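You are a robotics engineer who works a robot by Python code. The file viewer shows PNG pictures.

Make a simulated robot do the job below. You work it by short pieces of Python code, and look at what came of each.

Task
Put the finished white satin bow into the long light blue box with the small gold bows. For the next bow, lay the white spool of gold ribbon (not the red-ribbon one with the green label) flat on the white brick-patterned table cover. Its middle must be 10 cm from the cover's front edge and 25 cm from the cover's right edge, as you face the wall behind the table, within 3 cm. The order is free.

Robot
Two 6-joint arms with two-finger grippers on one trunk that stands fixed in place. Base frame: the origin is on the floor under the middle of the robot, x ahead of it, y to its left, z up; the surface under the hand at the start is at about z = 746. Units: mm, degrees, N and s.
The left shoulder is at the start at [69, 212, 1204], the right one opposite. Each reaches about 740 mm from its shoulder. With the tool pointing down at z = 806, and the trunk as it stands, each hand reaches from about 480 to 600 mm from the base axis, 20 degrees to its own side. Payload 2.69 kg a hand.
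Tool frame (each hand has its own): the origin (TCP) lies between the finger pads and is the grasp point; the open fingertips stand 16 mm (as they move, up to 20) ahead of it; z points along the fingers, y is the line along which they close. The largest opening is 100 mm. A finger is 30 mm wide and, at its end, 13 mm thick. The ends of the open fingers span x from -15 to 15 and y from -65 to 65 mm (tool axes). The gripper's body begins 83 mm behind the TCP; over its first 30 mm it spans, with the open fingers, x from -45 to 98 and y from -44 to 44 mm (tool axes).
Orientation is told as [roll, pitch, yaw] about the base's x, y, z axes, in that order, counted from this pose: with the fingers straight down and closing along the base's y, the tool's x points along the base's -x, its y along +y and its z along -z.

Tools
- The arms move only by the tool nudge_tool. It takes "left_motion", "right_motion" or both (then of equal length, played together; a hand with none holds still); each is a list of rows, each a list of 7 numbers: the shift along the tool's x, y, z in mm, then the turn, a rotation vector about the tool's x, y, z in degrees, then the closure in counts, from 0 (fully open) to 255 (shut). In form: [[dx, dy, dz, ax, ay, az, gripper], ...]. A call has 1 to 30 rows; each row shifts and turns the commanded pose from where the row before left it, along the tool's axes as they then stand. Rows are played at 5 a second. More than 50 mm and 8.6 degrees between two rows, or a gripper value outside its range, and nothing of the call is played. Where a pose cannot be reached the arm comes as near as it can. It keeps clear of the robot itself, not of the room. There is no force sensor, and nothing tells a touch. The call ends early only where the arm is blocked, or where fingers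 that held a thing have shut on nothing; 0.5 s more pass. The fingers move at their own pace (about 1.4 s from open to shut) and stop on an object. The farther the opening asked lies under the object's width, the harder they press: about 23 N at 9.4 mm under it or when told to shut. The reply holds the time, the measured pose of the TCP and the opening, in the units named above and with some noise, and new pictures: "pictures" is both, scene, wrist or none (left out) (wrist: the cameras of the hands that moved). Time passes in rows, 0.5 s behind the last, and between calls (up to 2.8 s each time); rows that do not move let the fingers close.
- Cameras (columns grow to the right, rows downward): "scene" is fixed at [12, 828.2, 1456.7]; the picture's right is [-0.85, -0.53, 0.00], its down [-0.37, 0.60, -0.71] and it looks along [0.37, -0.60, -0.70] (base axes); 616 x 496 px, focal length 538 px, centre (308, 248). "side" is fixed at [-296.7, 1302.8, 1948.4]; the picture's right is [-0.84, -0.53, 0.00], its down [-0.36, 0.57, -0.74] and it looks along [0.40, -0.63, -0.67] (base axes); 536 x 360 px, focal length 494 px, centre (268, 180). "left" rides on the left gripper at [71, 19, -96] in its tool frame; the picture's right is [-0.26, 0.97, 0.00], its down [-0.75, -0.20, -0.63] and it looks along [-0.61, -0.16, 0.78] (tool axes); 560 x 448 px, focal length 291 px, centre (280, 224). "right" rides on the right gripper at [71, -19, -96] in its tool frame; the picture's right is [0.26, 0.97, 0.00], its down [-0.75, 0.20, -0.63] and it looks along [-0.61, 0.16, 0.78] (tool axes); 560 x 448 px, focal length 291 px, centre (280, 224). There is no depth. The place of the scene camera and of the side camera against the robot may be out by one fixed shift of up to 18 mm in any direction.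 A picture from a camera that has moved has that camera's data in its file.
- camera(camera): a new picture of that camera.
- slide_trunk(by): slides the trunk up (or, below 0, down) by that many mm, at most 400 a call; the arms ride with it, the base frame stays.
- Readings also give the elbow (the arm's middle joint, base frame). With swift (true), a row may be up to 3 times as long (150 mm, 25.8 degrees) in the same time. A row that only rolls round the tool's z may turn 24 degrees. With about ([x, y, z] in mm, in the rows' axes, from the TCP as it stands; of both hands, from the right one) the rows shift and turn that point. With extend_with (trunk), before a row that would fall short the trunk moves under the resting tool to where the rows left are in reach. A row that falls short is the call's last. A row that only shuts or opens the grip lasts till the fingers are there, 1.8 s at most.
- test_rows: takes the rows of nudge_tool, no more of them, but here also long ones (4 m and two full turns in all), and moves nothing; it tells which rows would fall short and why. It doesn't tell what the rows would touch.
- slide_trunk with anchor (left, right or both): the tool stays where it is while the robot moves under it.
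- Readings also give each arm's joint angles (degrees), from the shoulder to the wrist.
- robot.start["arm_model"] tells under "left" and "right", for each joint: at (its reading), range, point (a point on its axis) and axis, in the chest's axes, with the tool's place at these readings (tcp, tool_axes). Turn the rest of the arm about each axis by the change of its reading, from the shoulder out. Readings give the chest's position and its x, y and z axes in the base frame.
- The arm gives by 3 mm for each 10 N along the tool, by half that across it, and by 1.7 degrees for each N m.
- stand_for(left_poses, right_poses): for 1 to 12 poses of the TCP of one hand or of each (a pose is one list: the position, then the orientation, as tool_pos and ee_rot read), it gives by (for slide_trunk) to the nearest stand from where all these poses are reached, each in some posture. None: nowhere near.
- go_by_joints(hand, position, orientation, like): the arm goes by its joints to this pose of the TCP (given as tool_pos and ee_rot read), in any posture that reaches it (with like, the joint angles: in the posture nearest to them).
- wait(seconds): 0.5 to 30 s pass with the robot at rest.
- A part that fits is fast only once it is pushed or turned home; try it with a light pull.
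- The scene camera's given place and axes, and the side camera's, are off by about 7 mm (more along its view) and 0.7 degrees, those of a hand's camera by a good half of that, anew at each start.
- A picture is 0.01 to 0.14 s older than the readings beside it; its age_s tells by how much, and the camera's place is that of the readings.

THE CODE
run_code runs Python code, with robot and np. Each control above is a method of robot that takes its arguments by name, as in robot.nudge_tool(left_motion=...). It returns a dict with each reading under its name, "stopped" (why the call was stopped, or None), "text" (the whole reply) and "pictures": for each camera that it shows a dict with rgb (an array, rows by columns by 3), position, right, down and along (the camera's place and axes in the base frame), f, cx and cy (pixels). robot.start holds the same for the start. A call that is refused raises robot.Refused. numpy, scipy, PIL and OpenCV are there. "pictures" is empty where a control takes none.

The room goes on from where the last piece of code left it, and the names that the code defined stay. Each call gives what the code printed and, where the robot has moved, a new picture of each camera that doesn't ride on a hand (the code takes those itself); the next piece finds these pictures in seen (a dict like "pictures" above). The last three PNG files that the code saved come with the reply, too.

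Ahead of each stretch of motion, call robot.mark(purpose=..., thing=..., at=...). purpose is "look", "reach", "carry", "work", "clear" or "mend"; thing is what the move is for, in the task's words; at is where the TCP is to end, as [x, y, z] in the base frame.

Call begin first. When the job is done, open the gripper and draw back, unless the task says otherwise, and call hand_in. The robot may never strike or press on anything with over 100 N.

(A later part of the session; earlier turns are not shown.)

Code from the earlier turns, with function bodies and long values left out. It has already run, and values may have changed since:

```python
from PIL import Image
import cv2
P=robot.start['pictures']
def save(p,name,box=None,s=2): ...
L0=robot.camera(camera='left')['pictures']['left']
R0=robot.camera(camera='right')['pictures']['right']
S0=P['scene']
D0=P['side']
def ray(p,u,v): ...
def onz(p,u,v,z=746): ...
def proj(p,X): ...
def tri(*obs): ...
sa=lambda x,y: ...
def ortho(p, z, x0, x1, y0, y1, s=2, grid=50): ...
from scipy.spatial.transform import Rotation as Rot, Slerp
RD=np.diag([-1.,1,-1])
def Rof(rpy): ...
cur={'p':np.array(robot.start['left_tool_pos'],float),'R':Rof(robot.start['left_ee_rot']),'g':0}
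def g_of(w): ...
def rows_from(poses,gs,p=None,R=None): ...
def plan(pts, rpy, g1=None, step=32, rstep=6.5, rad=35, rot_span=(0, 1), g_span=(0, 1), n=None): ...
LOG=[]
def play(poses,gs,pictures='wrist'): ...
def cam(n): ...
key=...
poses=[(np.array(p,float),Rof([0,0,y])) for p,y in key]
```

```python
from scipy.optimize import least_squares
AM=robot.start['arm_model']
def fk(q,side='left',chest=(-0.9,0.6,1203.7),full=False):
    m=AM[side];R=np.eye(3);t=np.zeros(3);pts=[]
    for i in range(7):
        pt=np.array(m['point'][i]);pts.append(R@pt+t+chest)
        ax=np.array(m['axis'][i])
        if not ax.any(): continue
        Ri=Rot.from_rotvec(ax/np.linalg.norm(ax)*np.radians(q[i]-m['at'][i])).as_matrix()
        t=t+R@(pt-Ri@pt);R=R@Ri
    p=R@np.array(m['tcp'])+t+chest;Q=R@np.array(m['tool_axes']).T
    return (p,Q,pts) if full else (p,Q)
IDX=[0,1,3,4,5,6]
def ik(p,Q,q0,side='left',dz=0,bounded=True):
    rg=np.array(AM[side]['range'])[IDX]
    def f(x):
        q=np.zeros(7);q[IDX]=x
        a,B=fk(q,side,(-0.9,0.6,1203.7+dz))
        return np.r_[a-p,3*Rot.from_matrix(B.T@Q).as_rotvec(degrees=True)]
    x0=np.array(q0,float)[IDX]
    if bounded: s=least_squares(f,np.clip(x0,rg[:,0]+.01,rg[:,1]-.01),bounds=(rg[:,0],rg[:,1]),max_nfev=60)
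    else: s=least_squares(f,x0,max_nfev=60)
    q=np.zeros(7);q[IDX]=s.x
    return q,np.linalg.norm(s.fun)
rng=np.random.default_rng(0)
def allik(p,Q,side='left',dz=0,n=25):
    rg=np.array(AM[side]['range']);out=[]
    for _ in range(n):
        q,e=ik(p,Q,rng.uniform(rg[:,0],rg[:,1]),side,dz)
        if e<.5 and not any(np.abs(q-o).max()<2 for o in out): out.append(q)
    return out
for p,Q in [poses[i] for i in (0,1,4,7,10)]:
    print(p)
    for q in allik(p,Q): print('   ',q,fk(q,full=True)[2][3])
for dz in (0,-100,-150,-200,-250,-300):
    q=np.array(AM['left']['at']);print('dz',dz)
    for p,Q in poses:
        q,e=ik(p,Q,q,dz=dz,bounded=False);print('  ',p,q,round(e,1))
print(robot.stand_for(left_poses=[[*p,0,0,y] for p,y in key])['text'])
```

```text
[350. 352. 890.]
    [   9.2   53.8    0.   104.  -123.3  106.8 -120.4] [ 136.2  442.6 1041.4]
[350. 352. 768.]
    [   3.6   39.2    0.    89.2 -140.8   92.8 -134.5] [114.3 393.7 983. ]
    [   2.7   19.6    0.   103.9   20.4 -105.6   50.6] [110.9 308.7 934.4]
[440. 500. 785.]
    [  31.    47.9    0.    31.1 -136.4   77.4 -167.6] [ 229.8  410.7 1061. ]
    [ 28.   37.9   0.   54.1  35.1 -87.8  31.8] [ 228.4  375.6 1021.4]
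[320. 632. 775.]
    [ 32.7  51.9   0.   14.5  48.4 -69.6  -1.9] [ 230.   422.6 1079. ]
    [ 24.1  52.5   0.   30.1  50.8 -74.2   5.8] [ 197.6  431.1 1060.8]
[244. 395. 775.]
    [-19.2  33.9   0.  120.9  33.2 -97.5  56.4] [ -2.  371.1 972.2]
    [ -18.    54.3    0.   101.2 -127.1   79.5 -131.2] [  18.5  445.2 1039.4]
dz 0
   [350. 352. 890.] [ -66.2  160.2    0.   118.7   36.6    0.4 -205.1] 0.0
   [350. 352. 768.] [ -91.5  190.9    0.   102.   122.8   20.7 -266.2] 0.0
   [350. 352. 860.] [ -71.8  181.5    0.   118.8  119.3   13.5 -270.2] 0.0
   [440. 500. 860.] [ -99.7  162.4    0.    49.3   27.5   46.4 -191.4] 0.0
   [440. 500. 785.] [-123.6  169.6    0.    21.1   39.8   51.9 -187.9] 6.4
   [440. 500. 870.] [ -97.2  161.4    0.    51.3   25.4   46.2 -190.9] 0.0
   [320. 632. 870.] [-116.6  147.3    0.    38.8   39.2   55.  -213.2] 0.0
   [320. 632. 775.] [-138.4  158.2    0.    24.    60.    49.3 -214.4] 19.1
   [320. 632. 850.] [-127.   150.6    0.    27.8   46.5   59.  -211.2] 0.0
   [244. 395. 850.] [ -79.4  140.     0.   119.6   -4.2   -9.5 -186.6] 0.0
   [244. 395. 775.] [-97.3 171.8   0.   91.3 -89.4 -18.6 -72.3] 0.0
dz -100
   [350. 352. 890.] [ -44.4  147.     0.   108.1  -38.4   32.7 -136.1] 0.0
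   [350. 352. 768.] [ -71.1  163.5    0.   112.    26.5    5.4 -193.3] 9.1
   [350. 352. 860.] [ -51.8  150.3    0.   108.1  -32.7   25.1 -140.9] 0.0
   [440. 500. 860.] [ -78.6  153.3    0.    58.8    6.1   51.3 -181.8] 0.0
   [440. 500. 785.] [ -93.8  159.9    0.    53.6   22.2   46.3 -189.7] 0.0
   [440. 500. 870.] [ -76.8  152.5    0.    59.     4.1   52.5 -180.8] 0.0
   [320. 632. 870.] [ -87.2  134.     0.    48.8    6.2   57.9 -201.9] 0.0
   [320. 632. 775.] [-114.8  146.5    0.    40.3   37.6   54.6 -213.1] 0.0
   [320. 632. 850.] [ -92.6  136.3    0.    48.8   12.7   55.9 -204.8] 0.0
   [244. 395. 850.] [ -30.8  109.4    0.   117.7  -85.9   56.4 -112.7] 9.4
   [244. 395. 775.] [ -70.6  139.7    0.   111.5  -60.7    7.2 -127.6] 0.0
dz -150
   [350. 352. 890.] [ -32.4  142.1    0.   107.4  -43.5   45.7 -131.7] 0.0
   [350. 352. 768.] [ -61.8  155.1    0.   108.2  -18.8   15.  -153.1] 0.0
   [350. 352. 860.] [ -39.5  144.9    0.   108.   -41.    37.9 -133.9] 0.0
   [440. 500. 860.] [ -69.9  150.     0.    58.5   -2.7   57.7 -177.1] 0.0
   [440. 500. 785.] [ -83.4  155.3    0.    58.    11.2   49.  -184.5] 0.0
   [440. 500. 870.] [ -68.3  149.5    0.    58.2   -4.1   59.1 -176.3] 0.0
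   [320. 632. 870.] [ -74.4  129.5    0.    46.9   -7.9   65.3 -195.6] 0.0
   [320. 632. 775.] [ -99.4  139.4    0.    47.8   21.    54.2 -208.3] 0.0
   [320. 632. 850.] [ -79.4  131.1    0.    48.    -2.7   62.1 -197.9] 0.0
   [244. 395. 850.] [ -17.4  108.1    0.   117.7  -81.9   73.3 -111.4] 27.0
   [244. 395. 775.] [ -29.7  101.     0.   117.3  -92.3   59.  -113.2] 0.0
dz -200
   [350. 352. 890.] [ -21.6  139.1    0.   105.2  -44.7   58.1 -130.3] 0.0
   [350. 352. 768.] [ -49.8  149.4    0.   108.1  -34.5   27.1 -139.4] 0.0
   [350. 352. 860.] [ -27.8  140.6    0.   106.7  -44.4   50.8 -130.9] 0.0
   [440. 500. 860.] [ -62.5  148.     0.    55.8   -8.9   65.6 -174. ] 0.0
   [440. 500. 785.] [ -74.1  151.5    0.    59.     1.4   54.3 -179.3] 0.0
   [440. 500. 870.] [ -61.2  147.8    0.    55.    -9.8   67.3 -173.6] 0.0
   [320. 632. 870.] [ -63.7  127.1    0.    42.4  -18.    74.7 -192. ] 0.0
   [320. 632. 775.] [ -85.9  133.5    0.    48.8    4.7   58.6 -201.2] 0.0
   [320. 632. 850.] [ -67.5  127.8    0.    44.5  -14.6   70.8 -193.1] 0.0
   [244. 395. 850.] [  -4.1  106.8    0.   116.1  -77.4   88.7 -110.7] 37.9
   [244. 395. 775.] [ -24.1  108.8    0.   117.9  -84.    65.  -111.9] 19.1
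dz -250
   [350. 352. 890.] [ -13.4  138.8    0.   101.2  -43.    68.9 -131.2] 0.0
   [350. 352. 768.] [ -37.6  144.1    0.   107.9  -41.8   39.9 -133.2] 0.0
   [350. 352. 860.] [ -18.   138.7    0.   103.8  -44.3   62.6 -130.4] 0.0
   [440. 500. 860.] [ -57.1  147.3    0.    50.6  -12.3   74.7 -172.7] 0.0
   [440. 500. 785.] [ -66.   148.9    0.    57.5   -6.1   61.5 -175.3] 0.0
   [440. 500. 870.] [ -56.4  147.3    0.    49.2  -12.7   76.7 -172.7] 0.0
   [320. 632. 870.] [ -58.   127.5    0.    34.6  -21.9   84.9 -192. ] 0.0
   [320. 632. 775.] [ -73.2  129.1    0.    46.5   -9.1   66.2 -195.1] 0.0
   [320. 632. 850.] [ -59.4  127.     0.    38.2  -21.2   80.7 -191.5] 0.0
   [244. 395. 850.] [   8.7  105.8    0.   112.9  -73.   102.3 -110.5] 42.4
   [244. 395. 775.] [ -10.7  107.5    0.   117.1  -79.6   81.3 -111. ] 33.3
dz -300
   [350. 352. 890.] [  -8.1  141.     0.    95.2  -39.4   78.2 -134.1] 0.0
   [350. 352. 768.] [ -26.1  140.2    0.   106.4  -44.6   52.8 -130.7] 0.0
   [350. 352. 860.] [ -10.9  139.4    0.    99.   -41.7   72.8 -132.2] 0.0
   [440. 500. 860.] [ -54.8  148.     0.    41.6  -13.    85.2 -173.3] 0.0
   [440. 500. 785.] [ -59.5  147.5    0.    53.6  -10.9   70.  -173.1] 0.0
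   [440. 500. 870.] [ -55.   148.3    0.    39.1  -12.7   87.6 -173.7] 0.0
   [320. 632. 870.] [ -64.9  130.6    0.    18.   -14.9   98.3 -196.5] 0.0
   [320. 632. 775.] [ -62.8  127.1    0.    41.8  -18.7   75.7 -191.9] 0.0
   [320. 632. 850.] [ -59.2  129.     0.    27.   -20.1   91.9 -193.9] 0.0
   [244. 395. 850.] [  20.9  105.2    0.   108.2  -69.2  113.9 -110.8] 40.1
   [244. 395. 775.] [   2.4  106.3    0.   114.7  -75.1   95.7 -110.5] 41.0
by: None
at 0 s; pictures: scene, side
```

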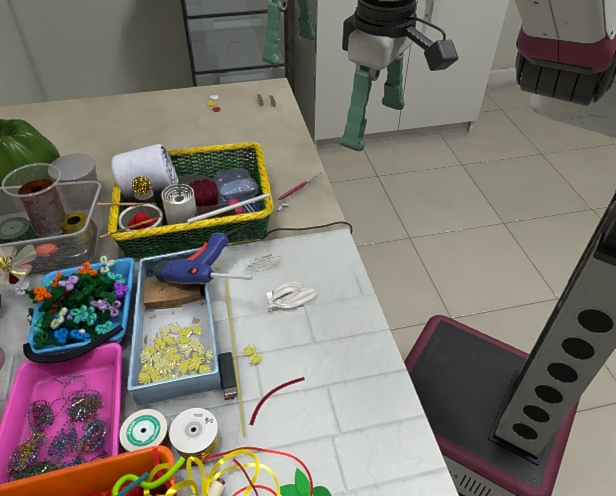

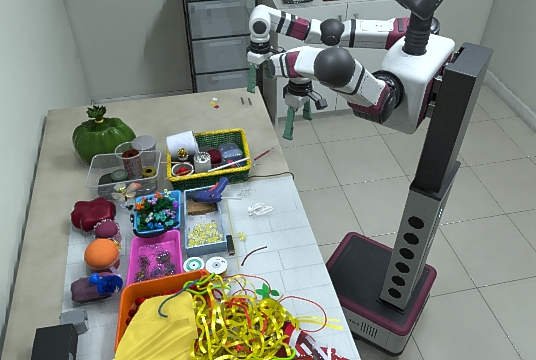

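```python
key=[([350,352,890],45),([350,352,768],45),([350,352,850],45),([440,500,850],45),([440,500,785],45),([440,500,860],45),([320,632,880],70),([320,632,775],70),([320,632,850],70),([244,395,830],45),([244,395,775],45),([244,395,880],45)]
poses=[(np.array(p,float),Rof([0,0,y])) for p,y in key]
for name,q0 in (('A',[9.2,53.8,0,104,-123.3,106.8,-120.4]),('B',[2.7,19.6,0,103.9,20.4,-105.6,50.6])):
  for dz in (0,-30,-60):
    q=np.array(q0);print(name,'dz',dz)
    for p,Q in poses:
        q,e=ik(p,Q,q,dz=dz,bounded=False);print('  ',p,q,round(e,1))
```

```text
A dz 0
   [350. 352. 890.] [   9.2   53.8    0.   104.  -123.3  106.8 -120.4] 0.0
   [350. 352. 768.] [   3.6   39.2    0.    89.2 -140.8   92.8 -134.5] 0.0
   [350. 352. 850.] [   6.6   48.8    0.   100.4 -129.7  103.1 -125. ] 0.0
   [440. 500. 850.] [  28.4   53.9    0.    47.  -132.3   89.6 -160.4] 0.0
   [440. 500. 785.] [  31.    47.9    0.    31.1 -136.4   77.4 -167.6] 0.0
   [440. 500. 860.] [  28.4   54.8    0.    48.6 -131.7   91.1 -159.6] 0.0
   [320. 632. 880.] [  13.7   71.3    0.    35.  -111.2   83.1 -157.5] 0.0
   [320. 632. 775.] [  28.5   59.     0.    -0.2 -120.    63.1 -177.1] 6.0
   [320. 632. 850.] [  15.9   67.7    0.    29.2 -114.1   79.4 -160.8] 0.0
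   [244. 395. 830.] [ -19.2   65.8    0.   109.2 -117.6   80.  -123. ] 0.0
   [244. 395. 775.] [ -18.    54.3    0.   101.2 -127.1   79.5 -131.2] 0.0
   [244. 395. 880.] [ -21.2   79.5    0.   114.5 -106.9   75.4 -116.6] 0.0
A dz -30
   [350. 352. 890.] [  11.7   57.6    0.   106.  -118.3  109.3 -117.2] 0.0
   [350. 352. 768.] [   4.3   42.5    0.    93.9 -137.1   97.  -131.1] 0.0
   [350. 352. 850.] [   8.5   52.6    0.   103.2 -124.9  106.  -121.5] 0.0
   [440. 500. 850.] [  28.7   56.6    0.    51.3 -130.3   94.1 -158.2] 0.0
   [440. 500. 785.] [  29.1   50.7    0.    39.9 -134.6   83.6 -163.7] 0.0
   [440. 500. 860.] [  28.9   57.4    0.    52.5 -129.7   95.5 -157.6] 0.0
   [320. 632. 880.] [  12.5   74.9    0.    38.9 -108.5   86.4 -155.2] 0.0
   [320. 632. 775.] [  23.6   62.2    0.    12.2 -119.    71.4 -170.3] 0.0
   [320. 632. 850.] [  13.7   71.3    0.    35.  -111.2   83.1 -157.5] 0.0
   [244. 395. 830.] [ -20.1   73.5    0.   112.6 -111.4   78.  -119. ] 0.0
   [244. 395. 775.] [ -18.6   60.3    0.   105.8 -122.2   80.3 -126.7] 0.0
   [244. 395. 880.] [ -24.7   91.2    0.   116.7  -98.6   67.9 -113.8] 0.0
A dz -60
   [350. 352. 890.] [  14.6   61.2    0.   107.3 -113.3  111.5 -114.3] 0.0
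   [350. 352. 768.] [   5.4   46.1    0.    97.9 -133.   100.7 -127.6] 0.0
   [350. 352. 850.] [  10.9   56.3    0.   105.4 -120.   108.5 -118.3] 0.0
   [440. 500. 850.] [  29.7   59.2    0.    54.5 -128.5   98.2 -156.5] 0.0
   [440. 500. 785.] [  28.4   53.4    0.    46.1 -132.7   88.8 -160.8] 0.0
   [440. 500. 860.] [  30.1   60.     0.    55.4 -127.9   99.5 -156. ] 0.0
   [320. 632. 880.] [  12.1   78.4    0.    41.5 -106.    89.4 -153.6] 0.0
   [320. 632. 775.] [  17.5   65.9    0.    25.2 -115.6   77.3 -163.1] 0.0
   [320. 632. 850.] [  12.5   74.9    0.    38.9 -108.5   86.4 -155.2] 0.0
   [244. 395. 830.] [ -22.    82.9    0.   115.3 -104.3   73.6 -115.5] 0.0
   [244. 395. 775.] [ -19.3   67.     0.   109.8 -116.6   79.8 -122.3] 0.0
   [244. 395. 880.] [ -33.4  109.7    0.   117.5  -86.6   52.9 -113.1] 5.0
B dz 0
   [350. 352. 890.] [   7.5   35.2    0.   126.3   44.8 -125.4   72.1] 0.0
   [350. 352. 768.] [   2.7   19.6    0.   103.9   20.4 -105.6   50.6] 0.0
   [350. 352. 850.] [   5.3   28.3    0.   119.8   33.4 -120.8   62.5] 0.0
   [440. 500. 850.] [  25.8   43.8    0.    70.1   41.3 -100.1   38.9] 0.0
   [440. 500. 785.] [ 28.   37.9   0.   54.1  35.1 -87.8  31.8] 0.0
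   [440. 500. 860.] [  25.8   44.8    0.    71.9   42.4 -101.7   39.8] 0.0
   [320. 632. 880.] [  8.1  67.9   0.   66.7  66.8 -88.7  50.9] 0.0
   [320. 632. 775.] [ 24.1  52.6   0.   30.1  50.8 -74.2  30.8] 0.0
   [320. 632. 850.] [ 10.2  63.3   0.   61.2  62.1 -86.4  47.4] 0.0
   [244. 395. 830.] [-21.1  47.    0.  132.1  45.2 -99.5  68.9] 0.0
   [244. 395. 775.] [-19.2  33.9   0.  120.9  33.2 -97.5  56.4] 0.0
   [244. 395. 880.] [-24.9  67.7   0.  140.1  59.  -89.4  83.1] 0.0
B dz -30
   [350. 352. 890.] [   9.4   42.1    0.   130.4   55.6 -126.3   80.6] 0.0
   [350. 352. 768.] [   3.3   22.2    0.   110.1   24.  -111.7   54. ] 0.0
   [350. 352. 850.] [   6.9   33.2    0.   124.8   41.6 -124.6   69.4] 0.0
   [440. 500. 850.] [  26.1   46.8    0.    75.1   44.7 -104.6   41.8] 0.0
   [440. 500. 785.] [ 26.4  40.5   0.   62.6  37.8 -94.   35.2] 0.0
   [440. 500. 860.] [  26.3   47.8    0.    76.6   45.9 -106.    42.7] 0.0
   [320. 632. 880.] [  6.7  72.6   0.   70.7  71.6 -90.4  53.6] 0.0
   [320. 632. 775.] [ 15.5  56.8   0.   48.5  55.6 -81.1  40.2] 0.0
   [320. 632. 850.] [  8.1  67.9   0.   66.7  66.8 -88.7  50.9] 0.0
   [244. 395. 830.] [-22.9  58.    0.  137.2  53.4 -95.4  77.3] 0.0
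   [244. 395. 775.] [-20.2  40.2   0.  127.3  39.1 -99.7  62.7] 0.0
   [244. 395. 880.] [-32.9  91.3   0.  143.   66.2 -68.7  93. ] 0.0
B dz -60
   [350. 352. 890.] [  11.7   50.1    0.   133.3   67.  -124.7   88.6] 0.0
   [350. 352. 768.] [   4.3   25.4    0.   115.9   28.8 -117.2   58.4] 0.0
   [350. 352. 850.] [   8.7   39.6    0.   129.1   51.8 -126.3   77.7] 0.0
   [440. 500. 850.] [  26.9   49.9    0.    79.1   48.4 -108.6   44.5] 0.0
   [440. 500. 785.] [ 25.8  43.4   0.   69.2  40.8 -99.3  38.4] 0.0
   [440. 500. 860.] [  27.3   50.9    0.    80.2   49.6 -109.8   45.4] 0.0
   [320. 632. 880.] [  5.8  77.3   0.   73.4  76.4 -91.8  55.5] 0.0
   [320. 632. 775.] [ 11.6  61.1   0.   57.7  59.9 -84.9  45.4] 0.0
   [320. 632. 850.] [  6.7  72.6   0.   70.7  71.6 -90.4  53.6] 0.0
   [244. 395. 830.] [-26.4  73.7   0.  141.3  61.7 -84.9  86. ] 0.0
   [244. 395. 775.] [-21.4  48.6   0.  133.   46.5 -99.1  70.3] 0.0
   [244. 395. 880.] [-32.5 104.3   0.  144.4  72.7 -62.5  98.1] 13.4
at 0 s; pictures: none, as the robot has not moved
```

```python
def avg(n,k=6):
    ps=[cam(n) for _ in range(k)]
    p=dict(ps[-1]);p['rgb']=np.mean([np.asarray(q['rgb'],float) for q in ps],0)
    for kk in ('position','right','down','along'): p[kk]=np.mean([q[kk] for q in ps],0)
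    return p
S0=avg('scene',4);D0=avg('side',4)
save(D0,'a.png',(160,240,280,320),10)
Image.fromarray(ortho(D0,746,100,650,150,820)).save('l.png')
Image.fromarray(ortho(S0,780,220,460,520,760,s=4,grid=20)).save('r.png')
```

```text
at 0 s; pictures: a.png, l.png, r.png
```

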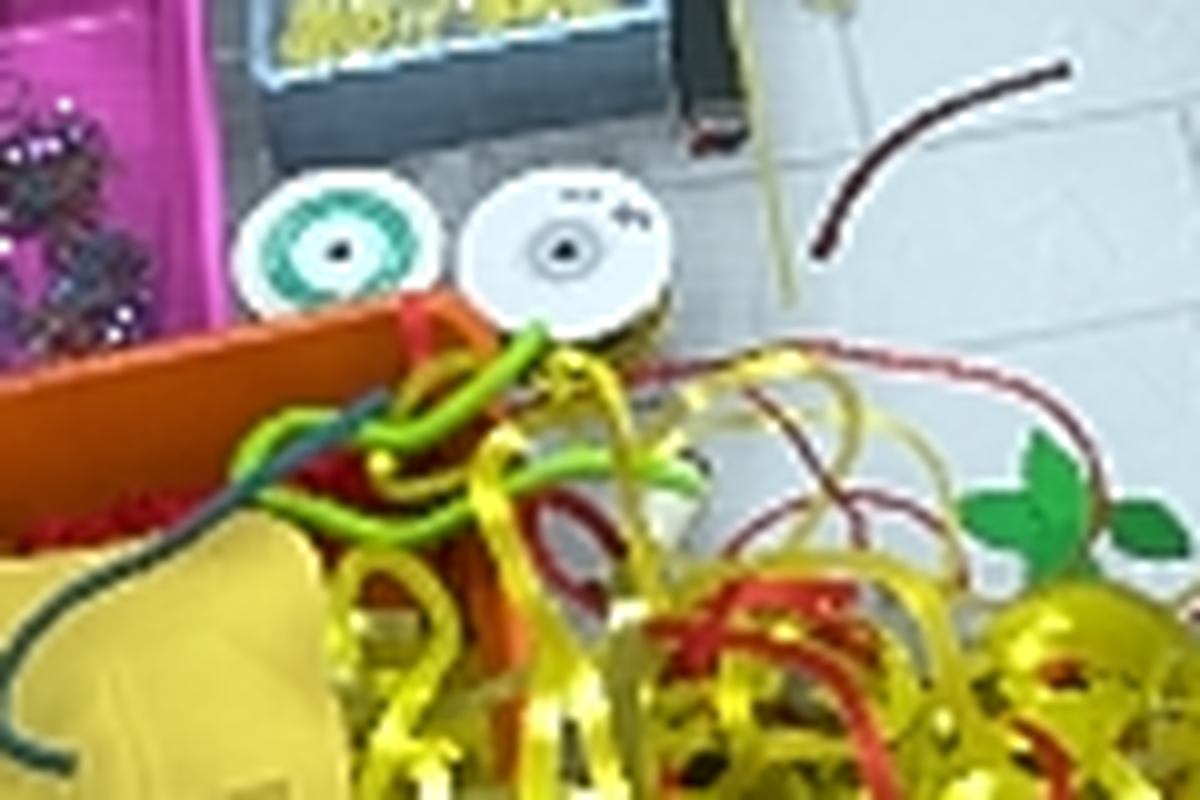

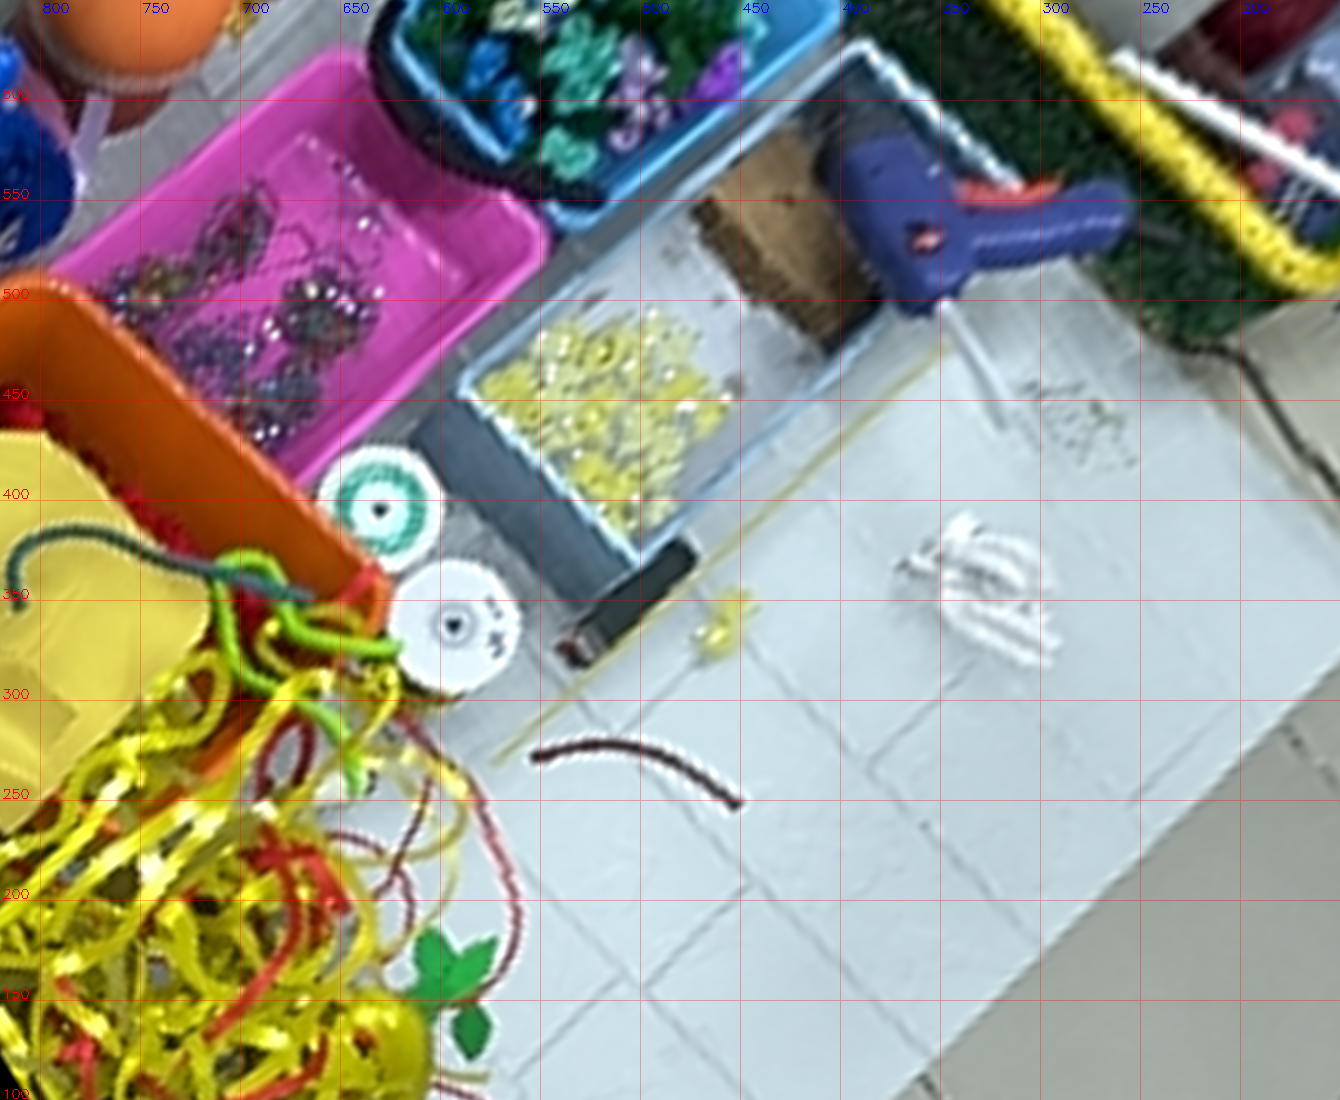

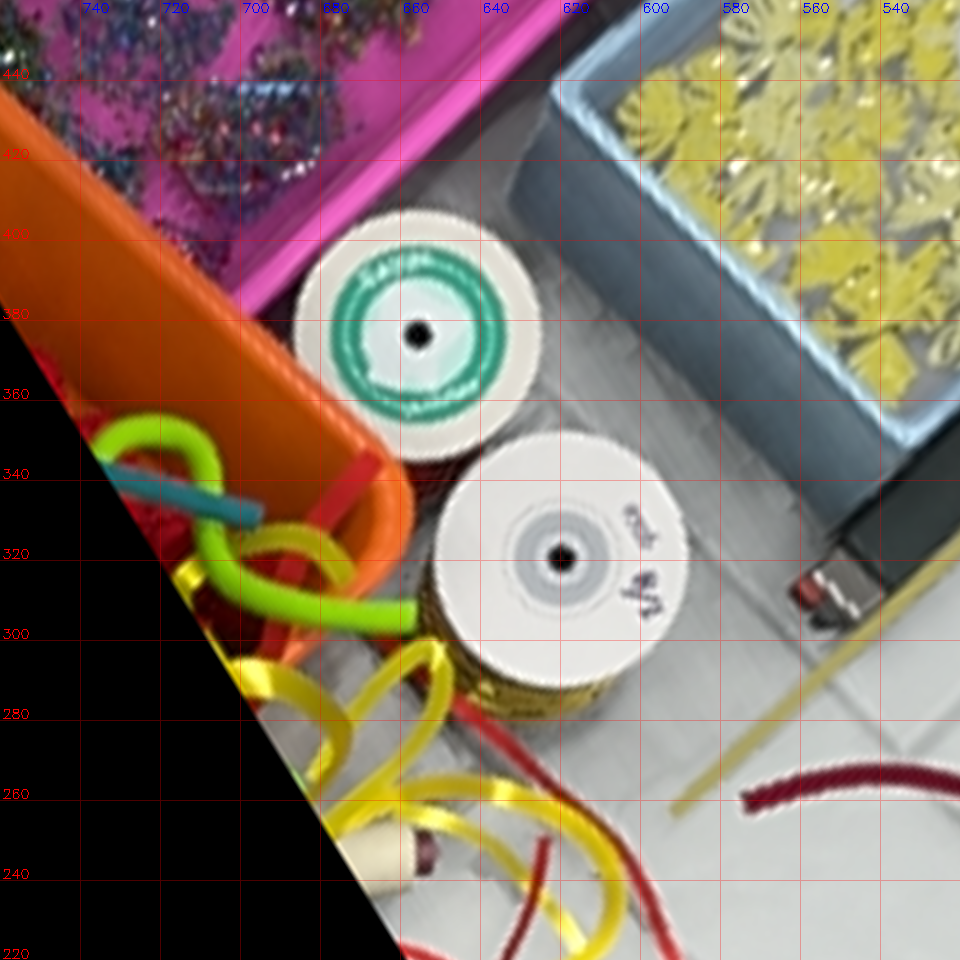

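```python
qA,e=ik(np.array([350,352,885.]),Rof([0,0,45]),[14.6,61.2,0,107.3,-113.3,111.5,-114.3],dz=-60);print(qA,e)
q0=np.array(AM['left']['at'])
for t in np.linspace(0,1,11):
    p,Q,pts=fk(q0+(qA-q0)*t,chest=(-.9,.6,1143.7),full=True);print(round(t,1),p,Q[:,2].round(2),pts[3])
```

```text
[  14.1   60.6    0.   107.1 -114.1  111.2 -114.7] 1.3244314483631682e-11
0.0 [ 260.2  277.2 1035.1] [ 0.  0. -1.] [  99.9  422.6 1339.8]
0.1 [ 270.7  294.6 1030.4] [ 0. -0. -1.] [  96.8  445.6 1312.5]
0.2 [ 281.7  311.5 1023. ] [ 0.1 -0.  -1. ] [  95.5  464.8 1282.4]
0.3 [ 292.8  327.3 1012.9] [ 0.1  0.  -1. ] [  96.3  480.  1250.2]
0.4 [ 303.7  341.3 1000.2] [ 0.1  0.  -1. ] [  99.   490.9 1216.3]
0.5 [314.2 352.9 985. ] [ 0.1  0.  -1. ] [ 103.8  497.2 1181.5]
0.6 [323.8 361.3 967.7] [ 0.1  0.  -1. ] [ 110.4  498.9 1146.4]
0.7 [332.5 366.  948.4] [ 0.1  0.  -1. ] [ 118.7  495.9 1111.7]
0.8 [339.8 366.3 927.7] [ 0.1  0.  -1. ] [ 128.5  488.2 1077.9]
0.9 [345.7 361.7 906.4] [ 0.1  0.  -1. ] [ 139.4  475.9 1045.7]
1.0 [350. 352. 885.] [ 0.  0. -1.] [ 151.2  459.2 1015.6]
at 0 s; pictures: none, as the robot has not moved
```

```python
robot.mark(purpose='reach',thing='white satin bow',at=[350,352,768])
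r=robot.slide_trunk(by=-60);print(r['text'])
r=robot.go_by_joints(hand='left',position=[350,352,885],orientation=[0,0,45],like=[float(x) for x in qA]);print(r['text'])
cur['p']=np.array([350,352,885.]);cur['R']=Rof([0,0,45])
L1=avg('left',3);save(L1,'l.png',s=2.5)
Image.fromarray(ortho(L1,748,250,650,150,750)).save('r.png')
```

```text
time_s: 1.3
left_tool_pos: [260.8, 276.4, 1037.0]
left_ee_rot: [0.0, -0.1, 0.0]
left_width: 100.1
left_joint angles: [-1.7, 133.2, 0.0, 131.9, -56.0, 61.4, -146.8]
left_elbow: [102.0, 420.5, 1337.5]
right_tool_pos: [519.6, 80.6, 995.6]
right_ee_rot: [0.1, -0.1, 0.0]
right_width: 99.5
right_joint angles: [89.3, -8.0, 0.0, 27.9, -163.9, 109.0, -148.4]
right_elbow: [348.4, -84.1, 1148.9]
trunk travel left (down, up): [-702.0, 238.0]
chest position: [-1.0, 0.7, 1143.4]
chest axes: [[1.0, 0.0, 0.0002], [0.0, 1.0, -0.0003], [-0.0002, 0.0003, 1.0]]
time_s: 4.0
left_tool_pos: [348.9, 352.0, 885.1]
left_ee_rot: [-0.2, 0.0, 44.9]
left_width: 100.1
left_joint angles: [13.5, 61.0, 0.0, 107.2, -113.7, 110.3, -114.8]
left_elbow: [149.1, 460.6, 1018.2]
right_tool_pos: [519.6, 82.0, 994.5]
right_ee_rot: [0.1, -0.1, 0.0]
right_width: 99.5
right_joint angles: [89.1, -8.1, 0.0, 27.9, -164.0, 108.9, -148.4]
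right_elbow: [347.9, -83.0, 1151.0]
trunk travel left (down, up): [-702.0, 238.0]
chest position: [0.6, 0.0, 1144.6]
chest axes: [[1.0, -0.0001, 0.0], [0.0001, 1.0, -0.0003], [0.0, 0.0003, 1.0]]
at 4 s; pictures: scene, side, l.png, r.png
```

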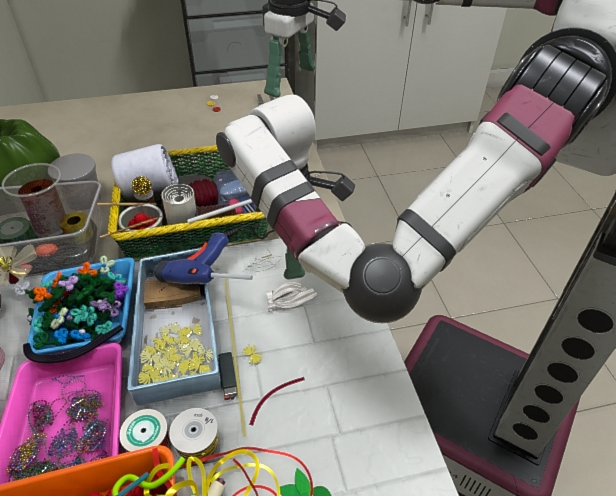

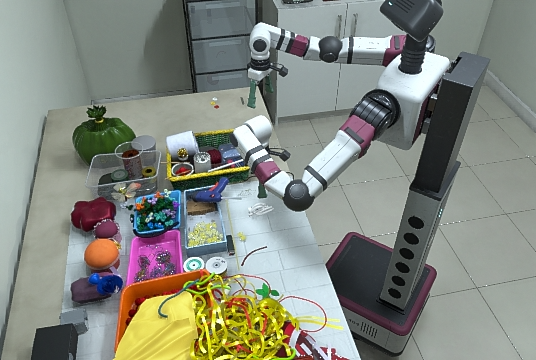

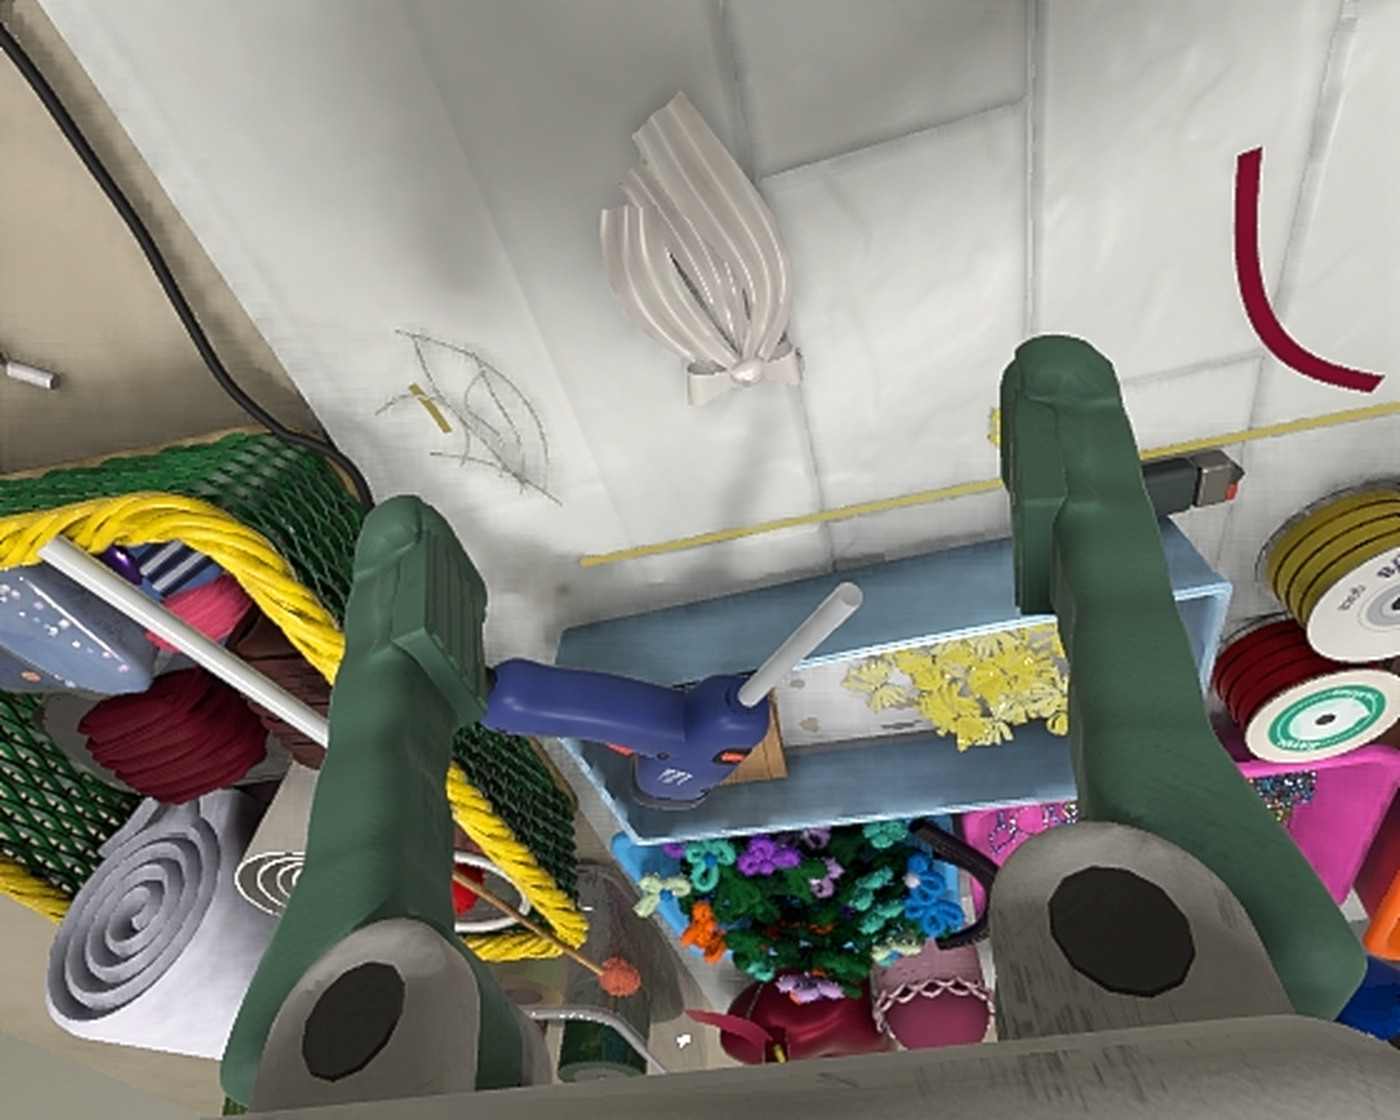

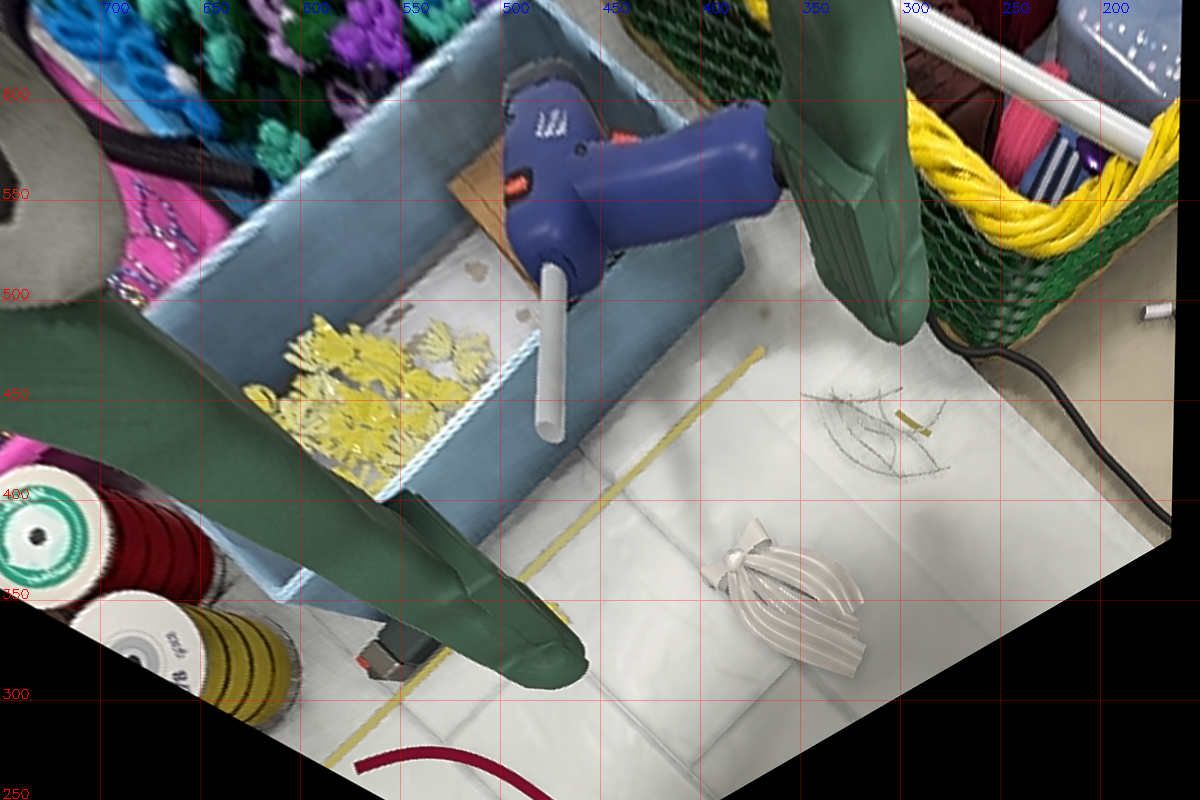

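```python
def patch(p,z,x,y,h,s=2):
    im=ortho(p,z,x-h,x+h,y-h,y+h,s=s,grid=0).astype(np.float32)
    im=cv2.GaussianBlur(im,(0,0),2)
    return im-cv2.GaussianBlur(im,(0,0),10)
def match(pa,pb,x,y,z=748,h=16,sr=8,off=(0,0)):
    A=patch(pa,z,x,y,h+10)[20:-20,20:-20];B=patch(pb,z,x+off[0],y+off[1],h+sr+10)[20:-20,20:-20]
    m=cv2.matchTemplate(B,A,cv2.TM_CCOEFF_NORMED)
    m=cv2.resize(m,None,fx=5,fy=5,interpolation=cv2.INTER_CUBIC)
    _,sc,_,(c,r)=cv2.minMaxLoc(m);c=(c-2)/5;r=(r-2)/5
    return np.array([x+off[0]+sr-r/2,y+off[1]+sr-c/2,z]),sc
V={'L0':(L0,'L'),'L1':(L1,'L'),'R0':(R0,'R'),'S0':(S0,'S'),'D0':(D0,'D')}
OFF={'L0':(0,0),'R0':(0,13),'S0':(0,-12),'D0':(0,-19)}
FE=[]
for x,y,views in [(438,294,'L0 R0 S0 D0'),(478,368,'L0 R0 S0'),(425,310,'L0 R0 S0'),(408,443,'L0 S0 D0'),(268,402,'L0 S0 D0'),(262,570,'S0 D0'),(246,468,'S0 D0')]:
    ob={'L1':proj(L1,[x,y,748])}
    for v in views.split():
        X,sc=match(L1,V[v][0],x,y,off=OFF[v],h=12);print(x,y,v,X-[x,y,748],round(sc,2))
        if sc>.6: ob[v]=proj(V[v][0],X)
    FE.append(('plane',ob))
for x,y,views in [(350,146,'S0 D0'),(250,275,'S0 D0')]:
    ob={'L0':proj(L0,[x,y,748])}
    for v in views.split():
        X,sc=match(L0,V[v][0],x,y,off=OFF[v],h=10);print(x,y,v,X-[x,y,748],round(sc,2))
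        if sc>.6: ob[v]=proj(V[v][0],X)
    FE.append(('plane',ob))
save(L1,'l.png',(220,20,350,180),7)
save(S0,'a.png',(255,270,325,320),14)
save(L1,'r.png',(440,170,560,330),7)
```

```text
438 294 L0 [ 0.7 -2.2  0. ] 0.93
438 294 R0 [ 3.1 11.4  0. ] 0.51
438 294 S0 [  3.4 -16.3   0. ] 0.86
438 294 D0 [  3.2 -24.6   0. ] 0.63
478 368 L0 [ 0.7 -2.7  0. ] 0.88
478 368 R0 [ 5.8 11.8  0. ] 0.68
478 368 S0 [-7.7 -3.8  0. ] 0.44
425 310 L0 [ 0.7 -2.3  0. ] 0.71
425 310 R0 [ 2.7 11.4  0. ] 0.81
425 310 S0 [  3.7 -16.3   0. ] 0.56
408 443 L0 [-0.7 -1.7  0. ] 0.76
408 443 S0 [  2.8 -11.7   0. ] 0.84
408 443 D0 [  2.3 -18.3   0. ] 0.75
268 402 L0 [ 0.2 -2.1  0. ] 0.87
268 402 S0 [  2.2 -10.2   0. ] 0.86
268 402 D0 [  0.  -17.7   0. ] 0.82
262 570 S0 [  4.7 -10.3   0. ] 0.72
262 570 D0 [  3.3 -16.5   0. ] 0.7
246 468 S0 [  3.7 -10.3   0. ] 0.98
246 468 D0 [  2.1 -17.7   0. ] 0.94
350 146 S0 [-5.7 -6.1  0. ] 0.57
350 146 D0 [ -3.2 -23.7   0. ] 0.53
250 275 S0 [-1.2 -7.8  0. ] 0.77
250 275 D0 [ -3.2 -17.2   0. ] 0.64
at 4 s; pictures: l.png, a.png, r.png
```

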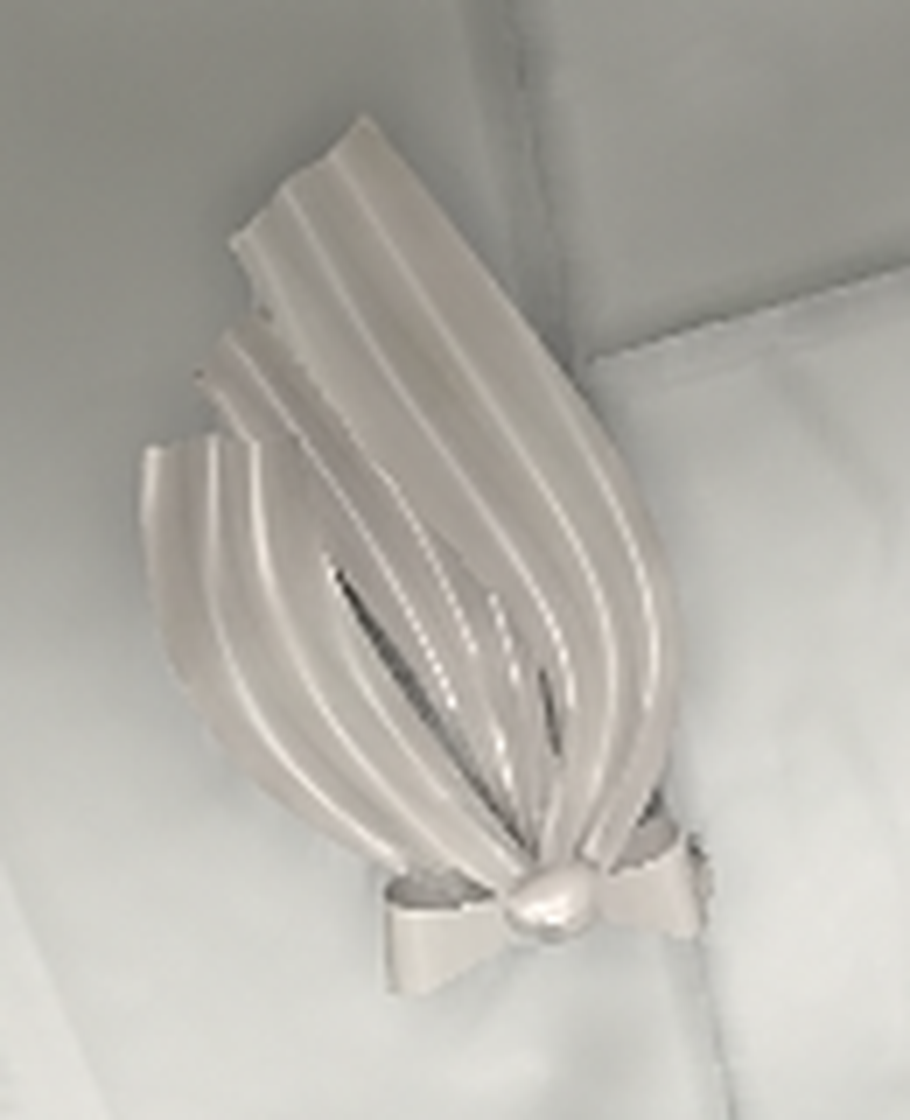

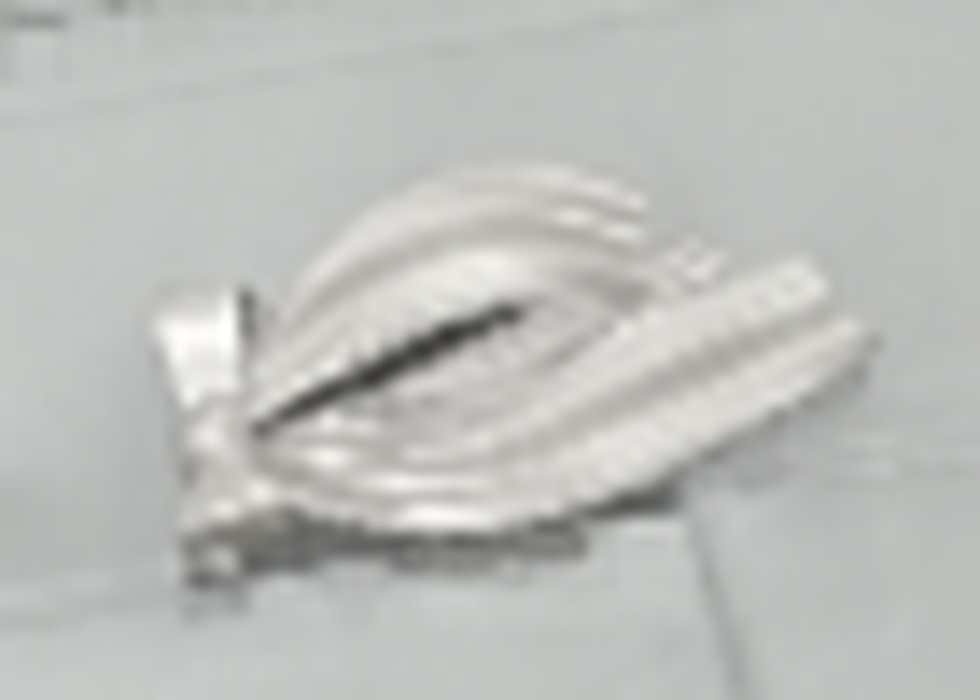

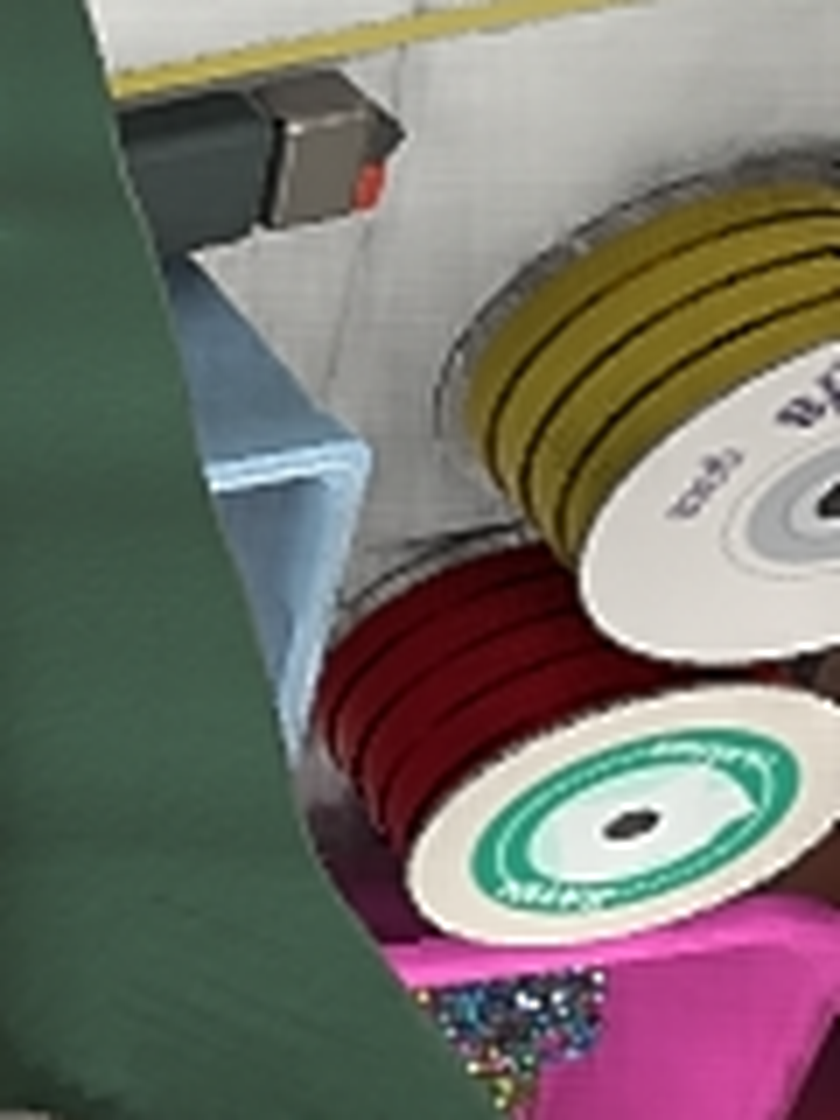

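```python
def o2p(p,z,x1,y1,s,c,r): return proj(p,[x1-r/s,y1-c/s,z])
oS=lambda c,r:o2p(S0,746,650,750,2,c,r)
oL0=lambda c,r:o2p(L0,746,650,750,2,c,r)
oR=lambda c,r:o2p(R0,746,650,750,2,c,r)
oD=lambda c,r:o2p(D0,746,650,820,2,c,r)
oL1=lambda c,r:o2p(L1,748,650,750,2,c,r)
bL=lambda c,r:(220+c/7,20+r/7); bS=lambda c,r:(255+c/14,270+r/14); b0=lambda c,r:(280+c/8,50+r/8); sL=lambda c,r:(440+c/7,170+r/7)
FE2=[f for f in FE if len(f[1])>1]+[
('greenspool',{'L1':sL(631,824),'S0':oS(207,511),'D0':oD(380,510)}),
('goldspool',{'L1':sL(842,497),'S0':oS(282,628),'D0':oD(453,625)}),
('box near-left',{'L1':sL(360,450),'S0':oS(463,569),'L0':oL0(343,586),'D0':oD(638,564)}),
('box far-right',{'L1':(642/2.5,842/2.5),'S0':oS(692,36),'R0':oR(457,78),'D0':oD(860,44)}),
('stick end',{'L1':(847/2.5,595/2.5),'S0':oS(832,428)}),
('stick root',{'L1':(748/2.5,697/2.5),'S0':oS(768,298)}),
('gun switch',{'L1':(731/2.5,757/2.5),'S0':oS(748,234),'D0':oD(929,239)}),
('wood corner',{'L1':(786/2.5,778/2.5),'S0':oS(545,181)}),
('white stick',{'L1':(48/2.5,548/2.5),'S0':oS(1247,214),'L0':oL0(1091,210),'R0':oR(959,317)}),
('tube',{'L1':(30/2.5,374/2.5),'L0':oL0(1163,309),'R0':oR(1140,308),'S0':oS(1192,305)}),
('knot',{'L1':bL(552,900),'S0':bS(215,440),'L0':b0(683,548)}),
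('tail1',{'L1':bL(366,116),'S0':bS(866,330),'L0':b0(322,313)}),
('tail1b',{'L1':bL(232,240),'S0':bS(808,260),'L0':b0(304,405)}),
('tail2',{'L1':bL(146,447),'S0':bS(648,196),'L0':b0(328,525)}),
('slit',{'L1':bL(336,570),'S0':bS(522,309),'L0':b0(475,502)}),
('loop',{'L1':bL(392,992),'S0':bS(156,318),'L0':b0(636,658)}),
]
def corr(p,e):
    B=np.stack([p['right'],p['down'],p['along']],1)
    U,_,Vt=np.linalg.svd(B);B=U@Vt
    B2=B@Rot.from_rotvec(np.radians(e[3:6])).as_matrix()
    q=dict(p);q['position']=p['position']+B@e[:3];q['right'],q['down'],q['along']=B2.T
    return q
def BA(FE,V,verbose=True):
    G=['L','R','S','D'];sig={'L':[2.5,2.5,3.5,.3,.3,.3],'R':[2.5,2.5,3.5,.3,.3,.3],'S':[10,10,12,.5,.5,.5],'D':[10,10,12,.5,.5,.5]}
    vs=[v for v in V if V[v][1] in 'LR']
    X0=[tri(*[(V[v][0],*uv) for v,uv in ob.items()])[0] for _,ob in FE]
    n0=25+6*len(vs)
    def cams(x):
        C={v:corr(V[v][0],x[6*G.index(V[v][1]):][:6]) for v in V}
        for i,v in enumerate(vs): C[v]=corr(C[v],x[25+6*i:][:6])
        return C
    def f(x):
        C=cams(x);r=[x[:24]/np.concatenate([sig[g] for g in G]),[(x[24]-748)/6],x[25:n0]/np.tile([.5,.5,.5,.08,.08,.08],len(vs))]
        for (nm,ob),X in zip(FE,x[n0:].reshape(-1,3)):
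            for v,uv in ob.items(): r.append((proj(C[v],X)-uv)/.5)
            if nm=='plane': r.append([(X[2]-x[24])/.7])
        return np.concatenate(r)
    s=least_squares(f,np.r_[np.zeros(24),748,np.zeros(6*len(vs)),np.ravel(X0)],loss='soft_l1',f_scale=2)
    x=s.x;C=cams(x);sd=np.sqrt(np.diag(np.linalg.inv(s.jac.T@s.jac)))
    with np.printoptions(precision=2):
        for i,g in enumerate(G): print(g,x[6*i:6*i+6],sd[6*i:6*i+6])
    print('plane z',x[24],sd[24])
    for (nm,ob),X in zip(FE,x[n0:].reshape(-1,3)):
        if verbose: print(nm,X,{v:round(float(np.linalg.norm(proj(C[v],X)-uv)),1) for v,uv in ob.items()})
    return C,x
C,xb=BA(FE2,V)
```

```text
L [-0.6  -0.25 -2.79 -0.02 -0.1   0.31] [1.47 1.78 2.21 0.17 0.19 0.2 ]
R [-2.04 -1.95 -0.73  0.25 -0.05 -1.11] [2.24 2.19 2.53 0.27 0.24 0.33]
S [-6.34  1.2  -0.85 -0.33  0.15 -0.74] [4.15 3.95 3.82 0.23 0.25 0.24]
D [-3.58  2.66 14.49 -0.3  -0.2  -0.46] [7.2  7.27 7.94 0.26 0.25 0.29]
plane z 750.9179900785908 2.745676873801993
plane [436.  291.9 751.1] {'L1': 0.2, 'L0': 0.1, 'S0': 0.4, 'D0': 0.2}
plane [476.5 365.5 751. ] {'L1': 0.1, 'L0': 0.2, 'R0': 0.2}
plane [422.7 308.  751.3] {'L1': 0.2, 'L0': 0.3, 'R0': 0.3}
plane [406.8 441.3 750.4] {'L1': 0.8, 'L0': 0.5, 'S0': 0.7, 'D0': 0.3}
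plane [267.2 400.9 750.6] {'L1': 0.2, 'L0': 0.5, 'S0': 0.1, 'D0': 0.2}
plane [262.4 568.  751.2] {'L1': 0.1, 'S0': 0.2, 'D0': 0.1}
plane [245.9 466.6 751.2] {'L1': 0.1, 'S0': 0.2, 'D0': 0.1}
plane [247.6 276.2 750.6] {'L0': 0.3, 'S0': 0.5, 'D0': 0.3}
greenspool [367.8 664.7 786.8] {'L1': 0.0, 'S0': 0.1, 'D0': 0.1}
goldspool [314.7 628.2 784.3] {'L1': 0.0, 'S0': 0.0, 'D0': 0.0}
box near-left [337.2 548.5 797.6] {'L1': 0.5, 'S0': 0.6, 'L0': 1.0, 'D0': 0.2}
box far-right [579.2 449.  798.8] {'L1': 1.0, 'S0': 0.7, 'R0': 0.4, 'D0': 0.3}
stick end [376.2 410.2 841.4] {'L1': 0.1, 'S0': 0.2}
stick root [445.7 424.7 818.7] {'L1': 0.4, 'S0': 0.7}
gun switch [473.3 434.7 822. ] {'L1': 0.1, 'S0': 0.3, 'D0': 0.4}
wood corner [530.9 502.6 774.2] {'L1': 0.2, 'S0': 0.3}
white stick [478.9 220.9 827.4] {'L1': 0.4, 'S0': 0.5, 'L0': 0.3, 'R0': 0.5}
tube [491.2 169.7 751. ] {'L1': 0.4, 'L0': 0.3, 'R0': 0.6, 'S0': 0.7}
knot [366.9 378.8 757.8] {'L1': 0.2, 'S0': 0.2, 'L0': 0.3}
tail1 [309.4 322.2 758.1] {'L1': 0.1, 'S0': 0.9, 'L0': 0.4}
tail1b [324.7 315.9 756.1] {'L1': 0.4, 'S0': 0.7, 'L0': 0.6}
tail2 [346.3 316.5 755.2] {'L1': 0.0, 'S0': 0.1, 'L0': 0.1}
slit [347.9 339.8 755.1] {'L1': 0.9, 'S0': 0.8, 'L0': 2.7}
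loop [385.4 367.9 759.3] {'L1': 0.6, 'S0': 1.0, 'L0': 0.5}
at 4 s; pictures: none, as the robot has not moved
```

```python
Image.fromarray(ortho(C['L1'],757,290,410,290,410,s=8,grid=10)).save('l.png')
Image.fromarray(np.hstack([ortho(C[v],762,340,540,440,640,s=3,grid=20) for v in ('S0','L1','L0')])).save('a.png')
# height of the gold bows by plane sweep
for (x,y) in [(440,545),(455,520),(425,560),(450,560)]:
    sc=[]
    for z in range(748,782,2):
        A=patch(C['S0'],z,x,y,22)[20:-20,20:-20];B=patch(C['L1'],z,x,y,22)[20:-20,20:-20]
        sc.append(float(cv2.matchTemplate(A,B,cv2.TM_CCOEFF_NORMED)[0,0]))
    print(x,y,748+2*int(np.argmax(sc)),round(max(sc),2))
```

```text
440 545 768 0.35
455 520 758 0.25
425 560 768 0.26
450 560 770 0.44
at 4 s; pictures: l.png, a.png
```

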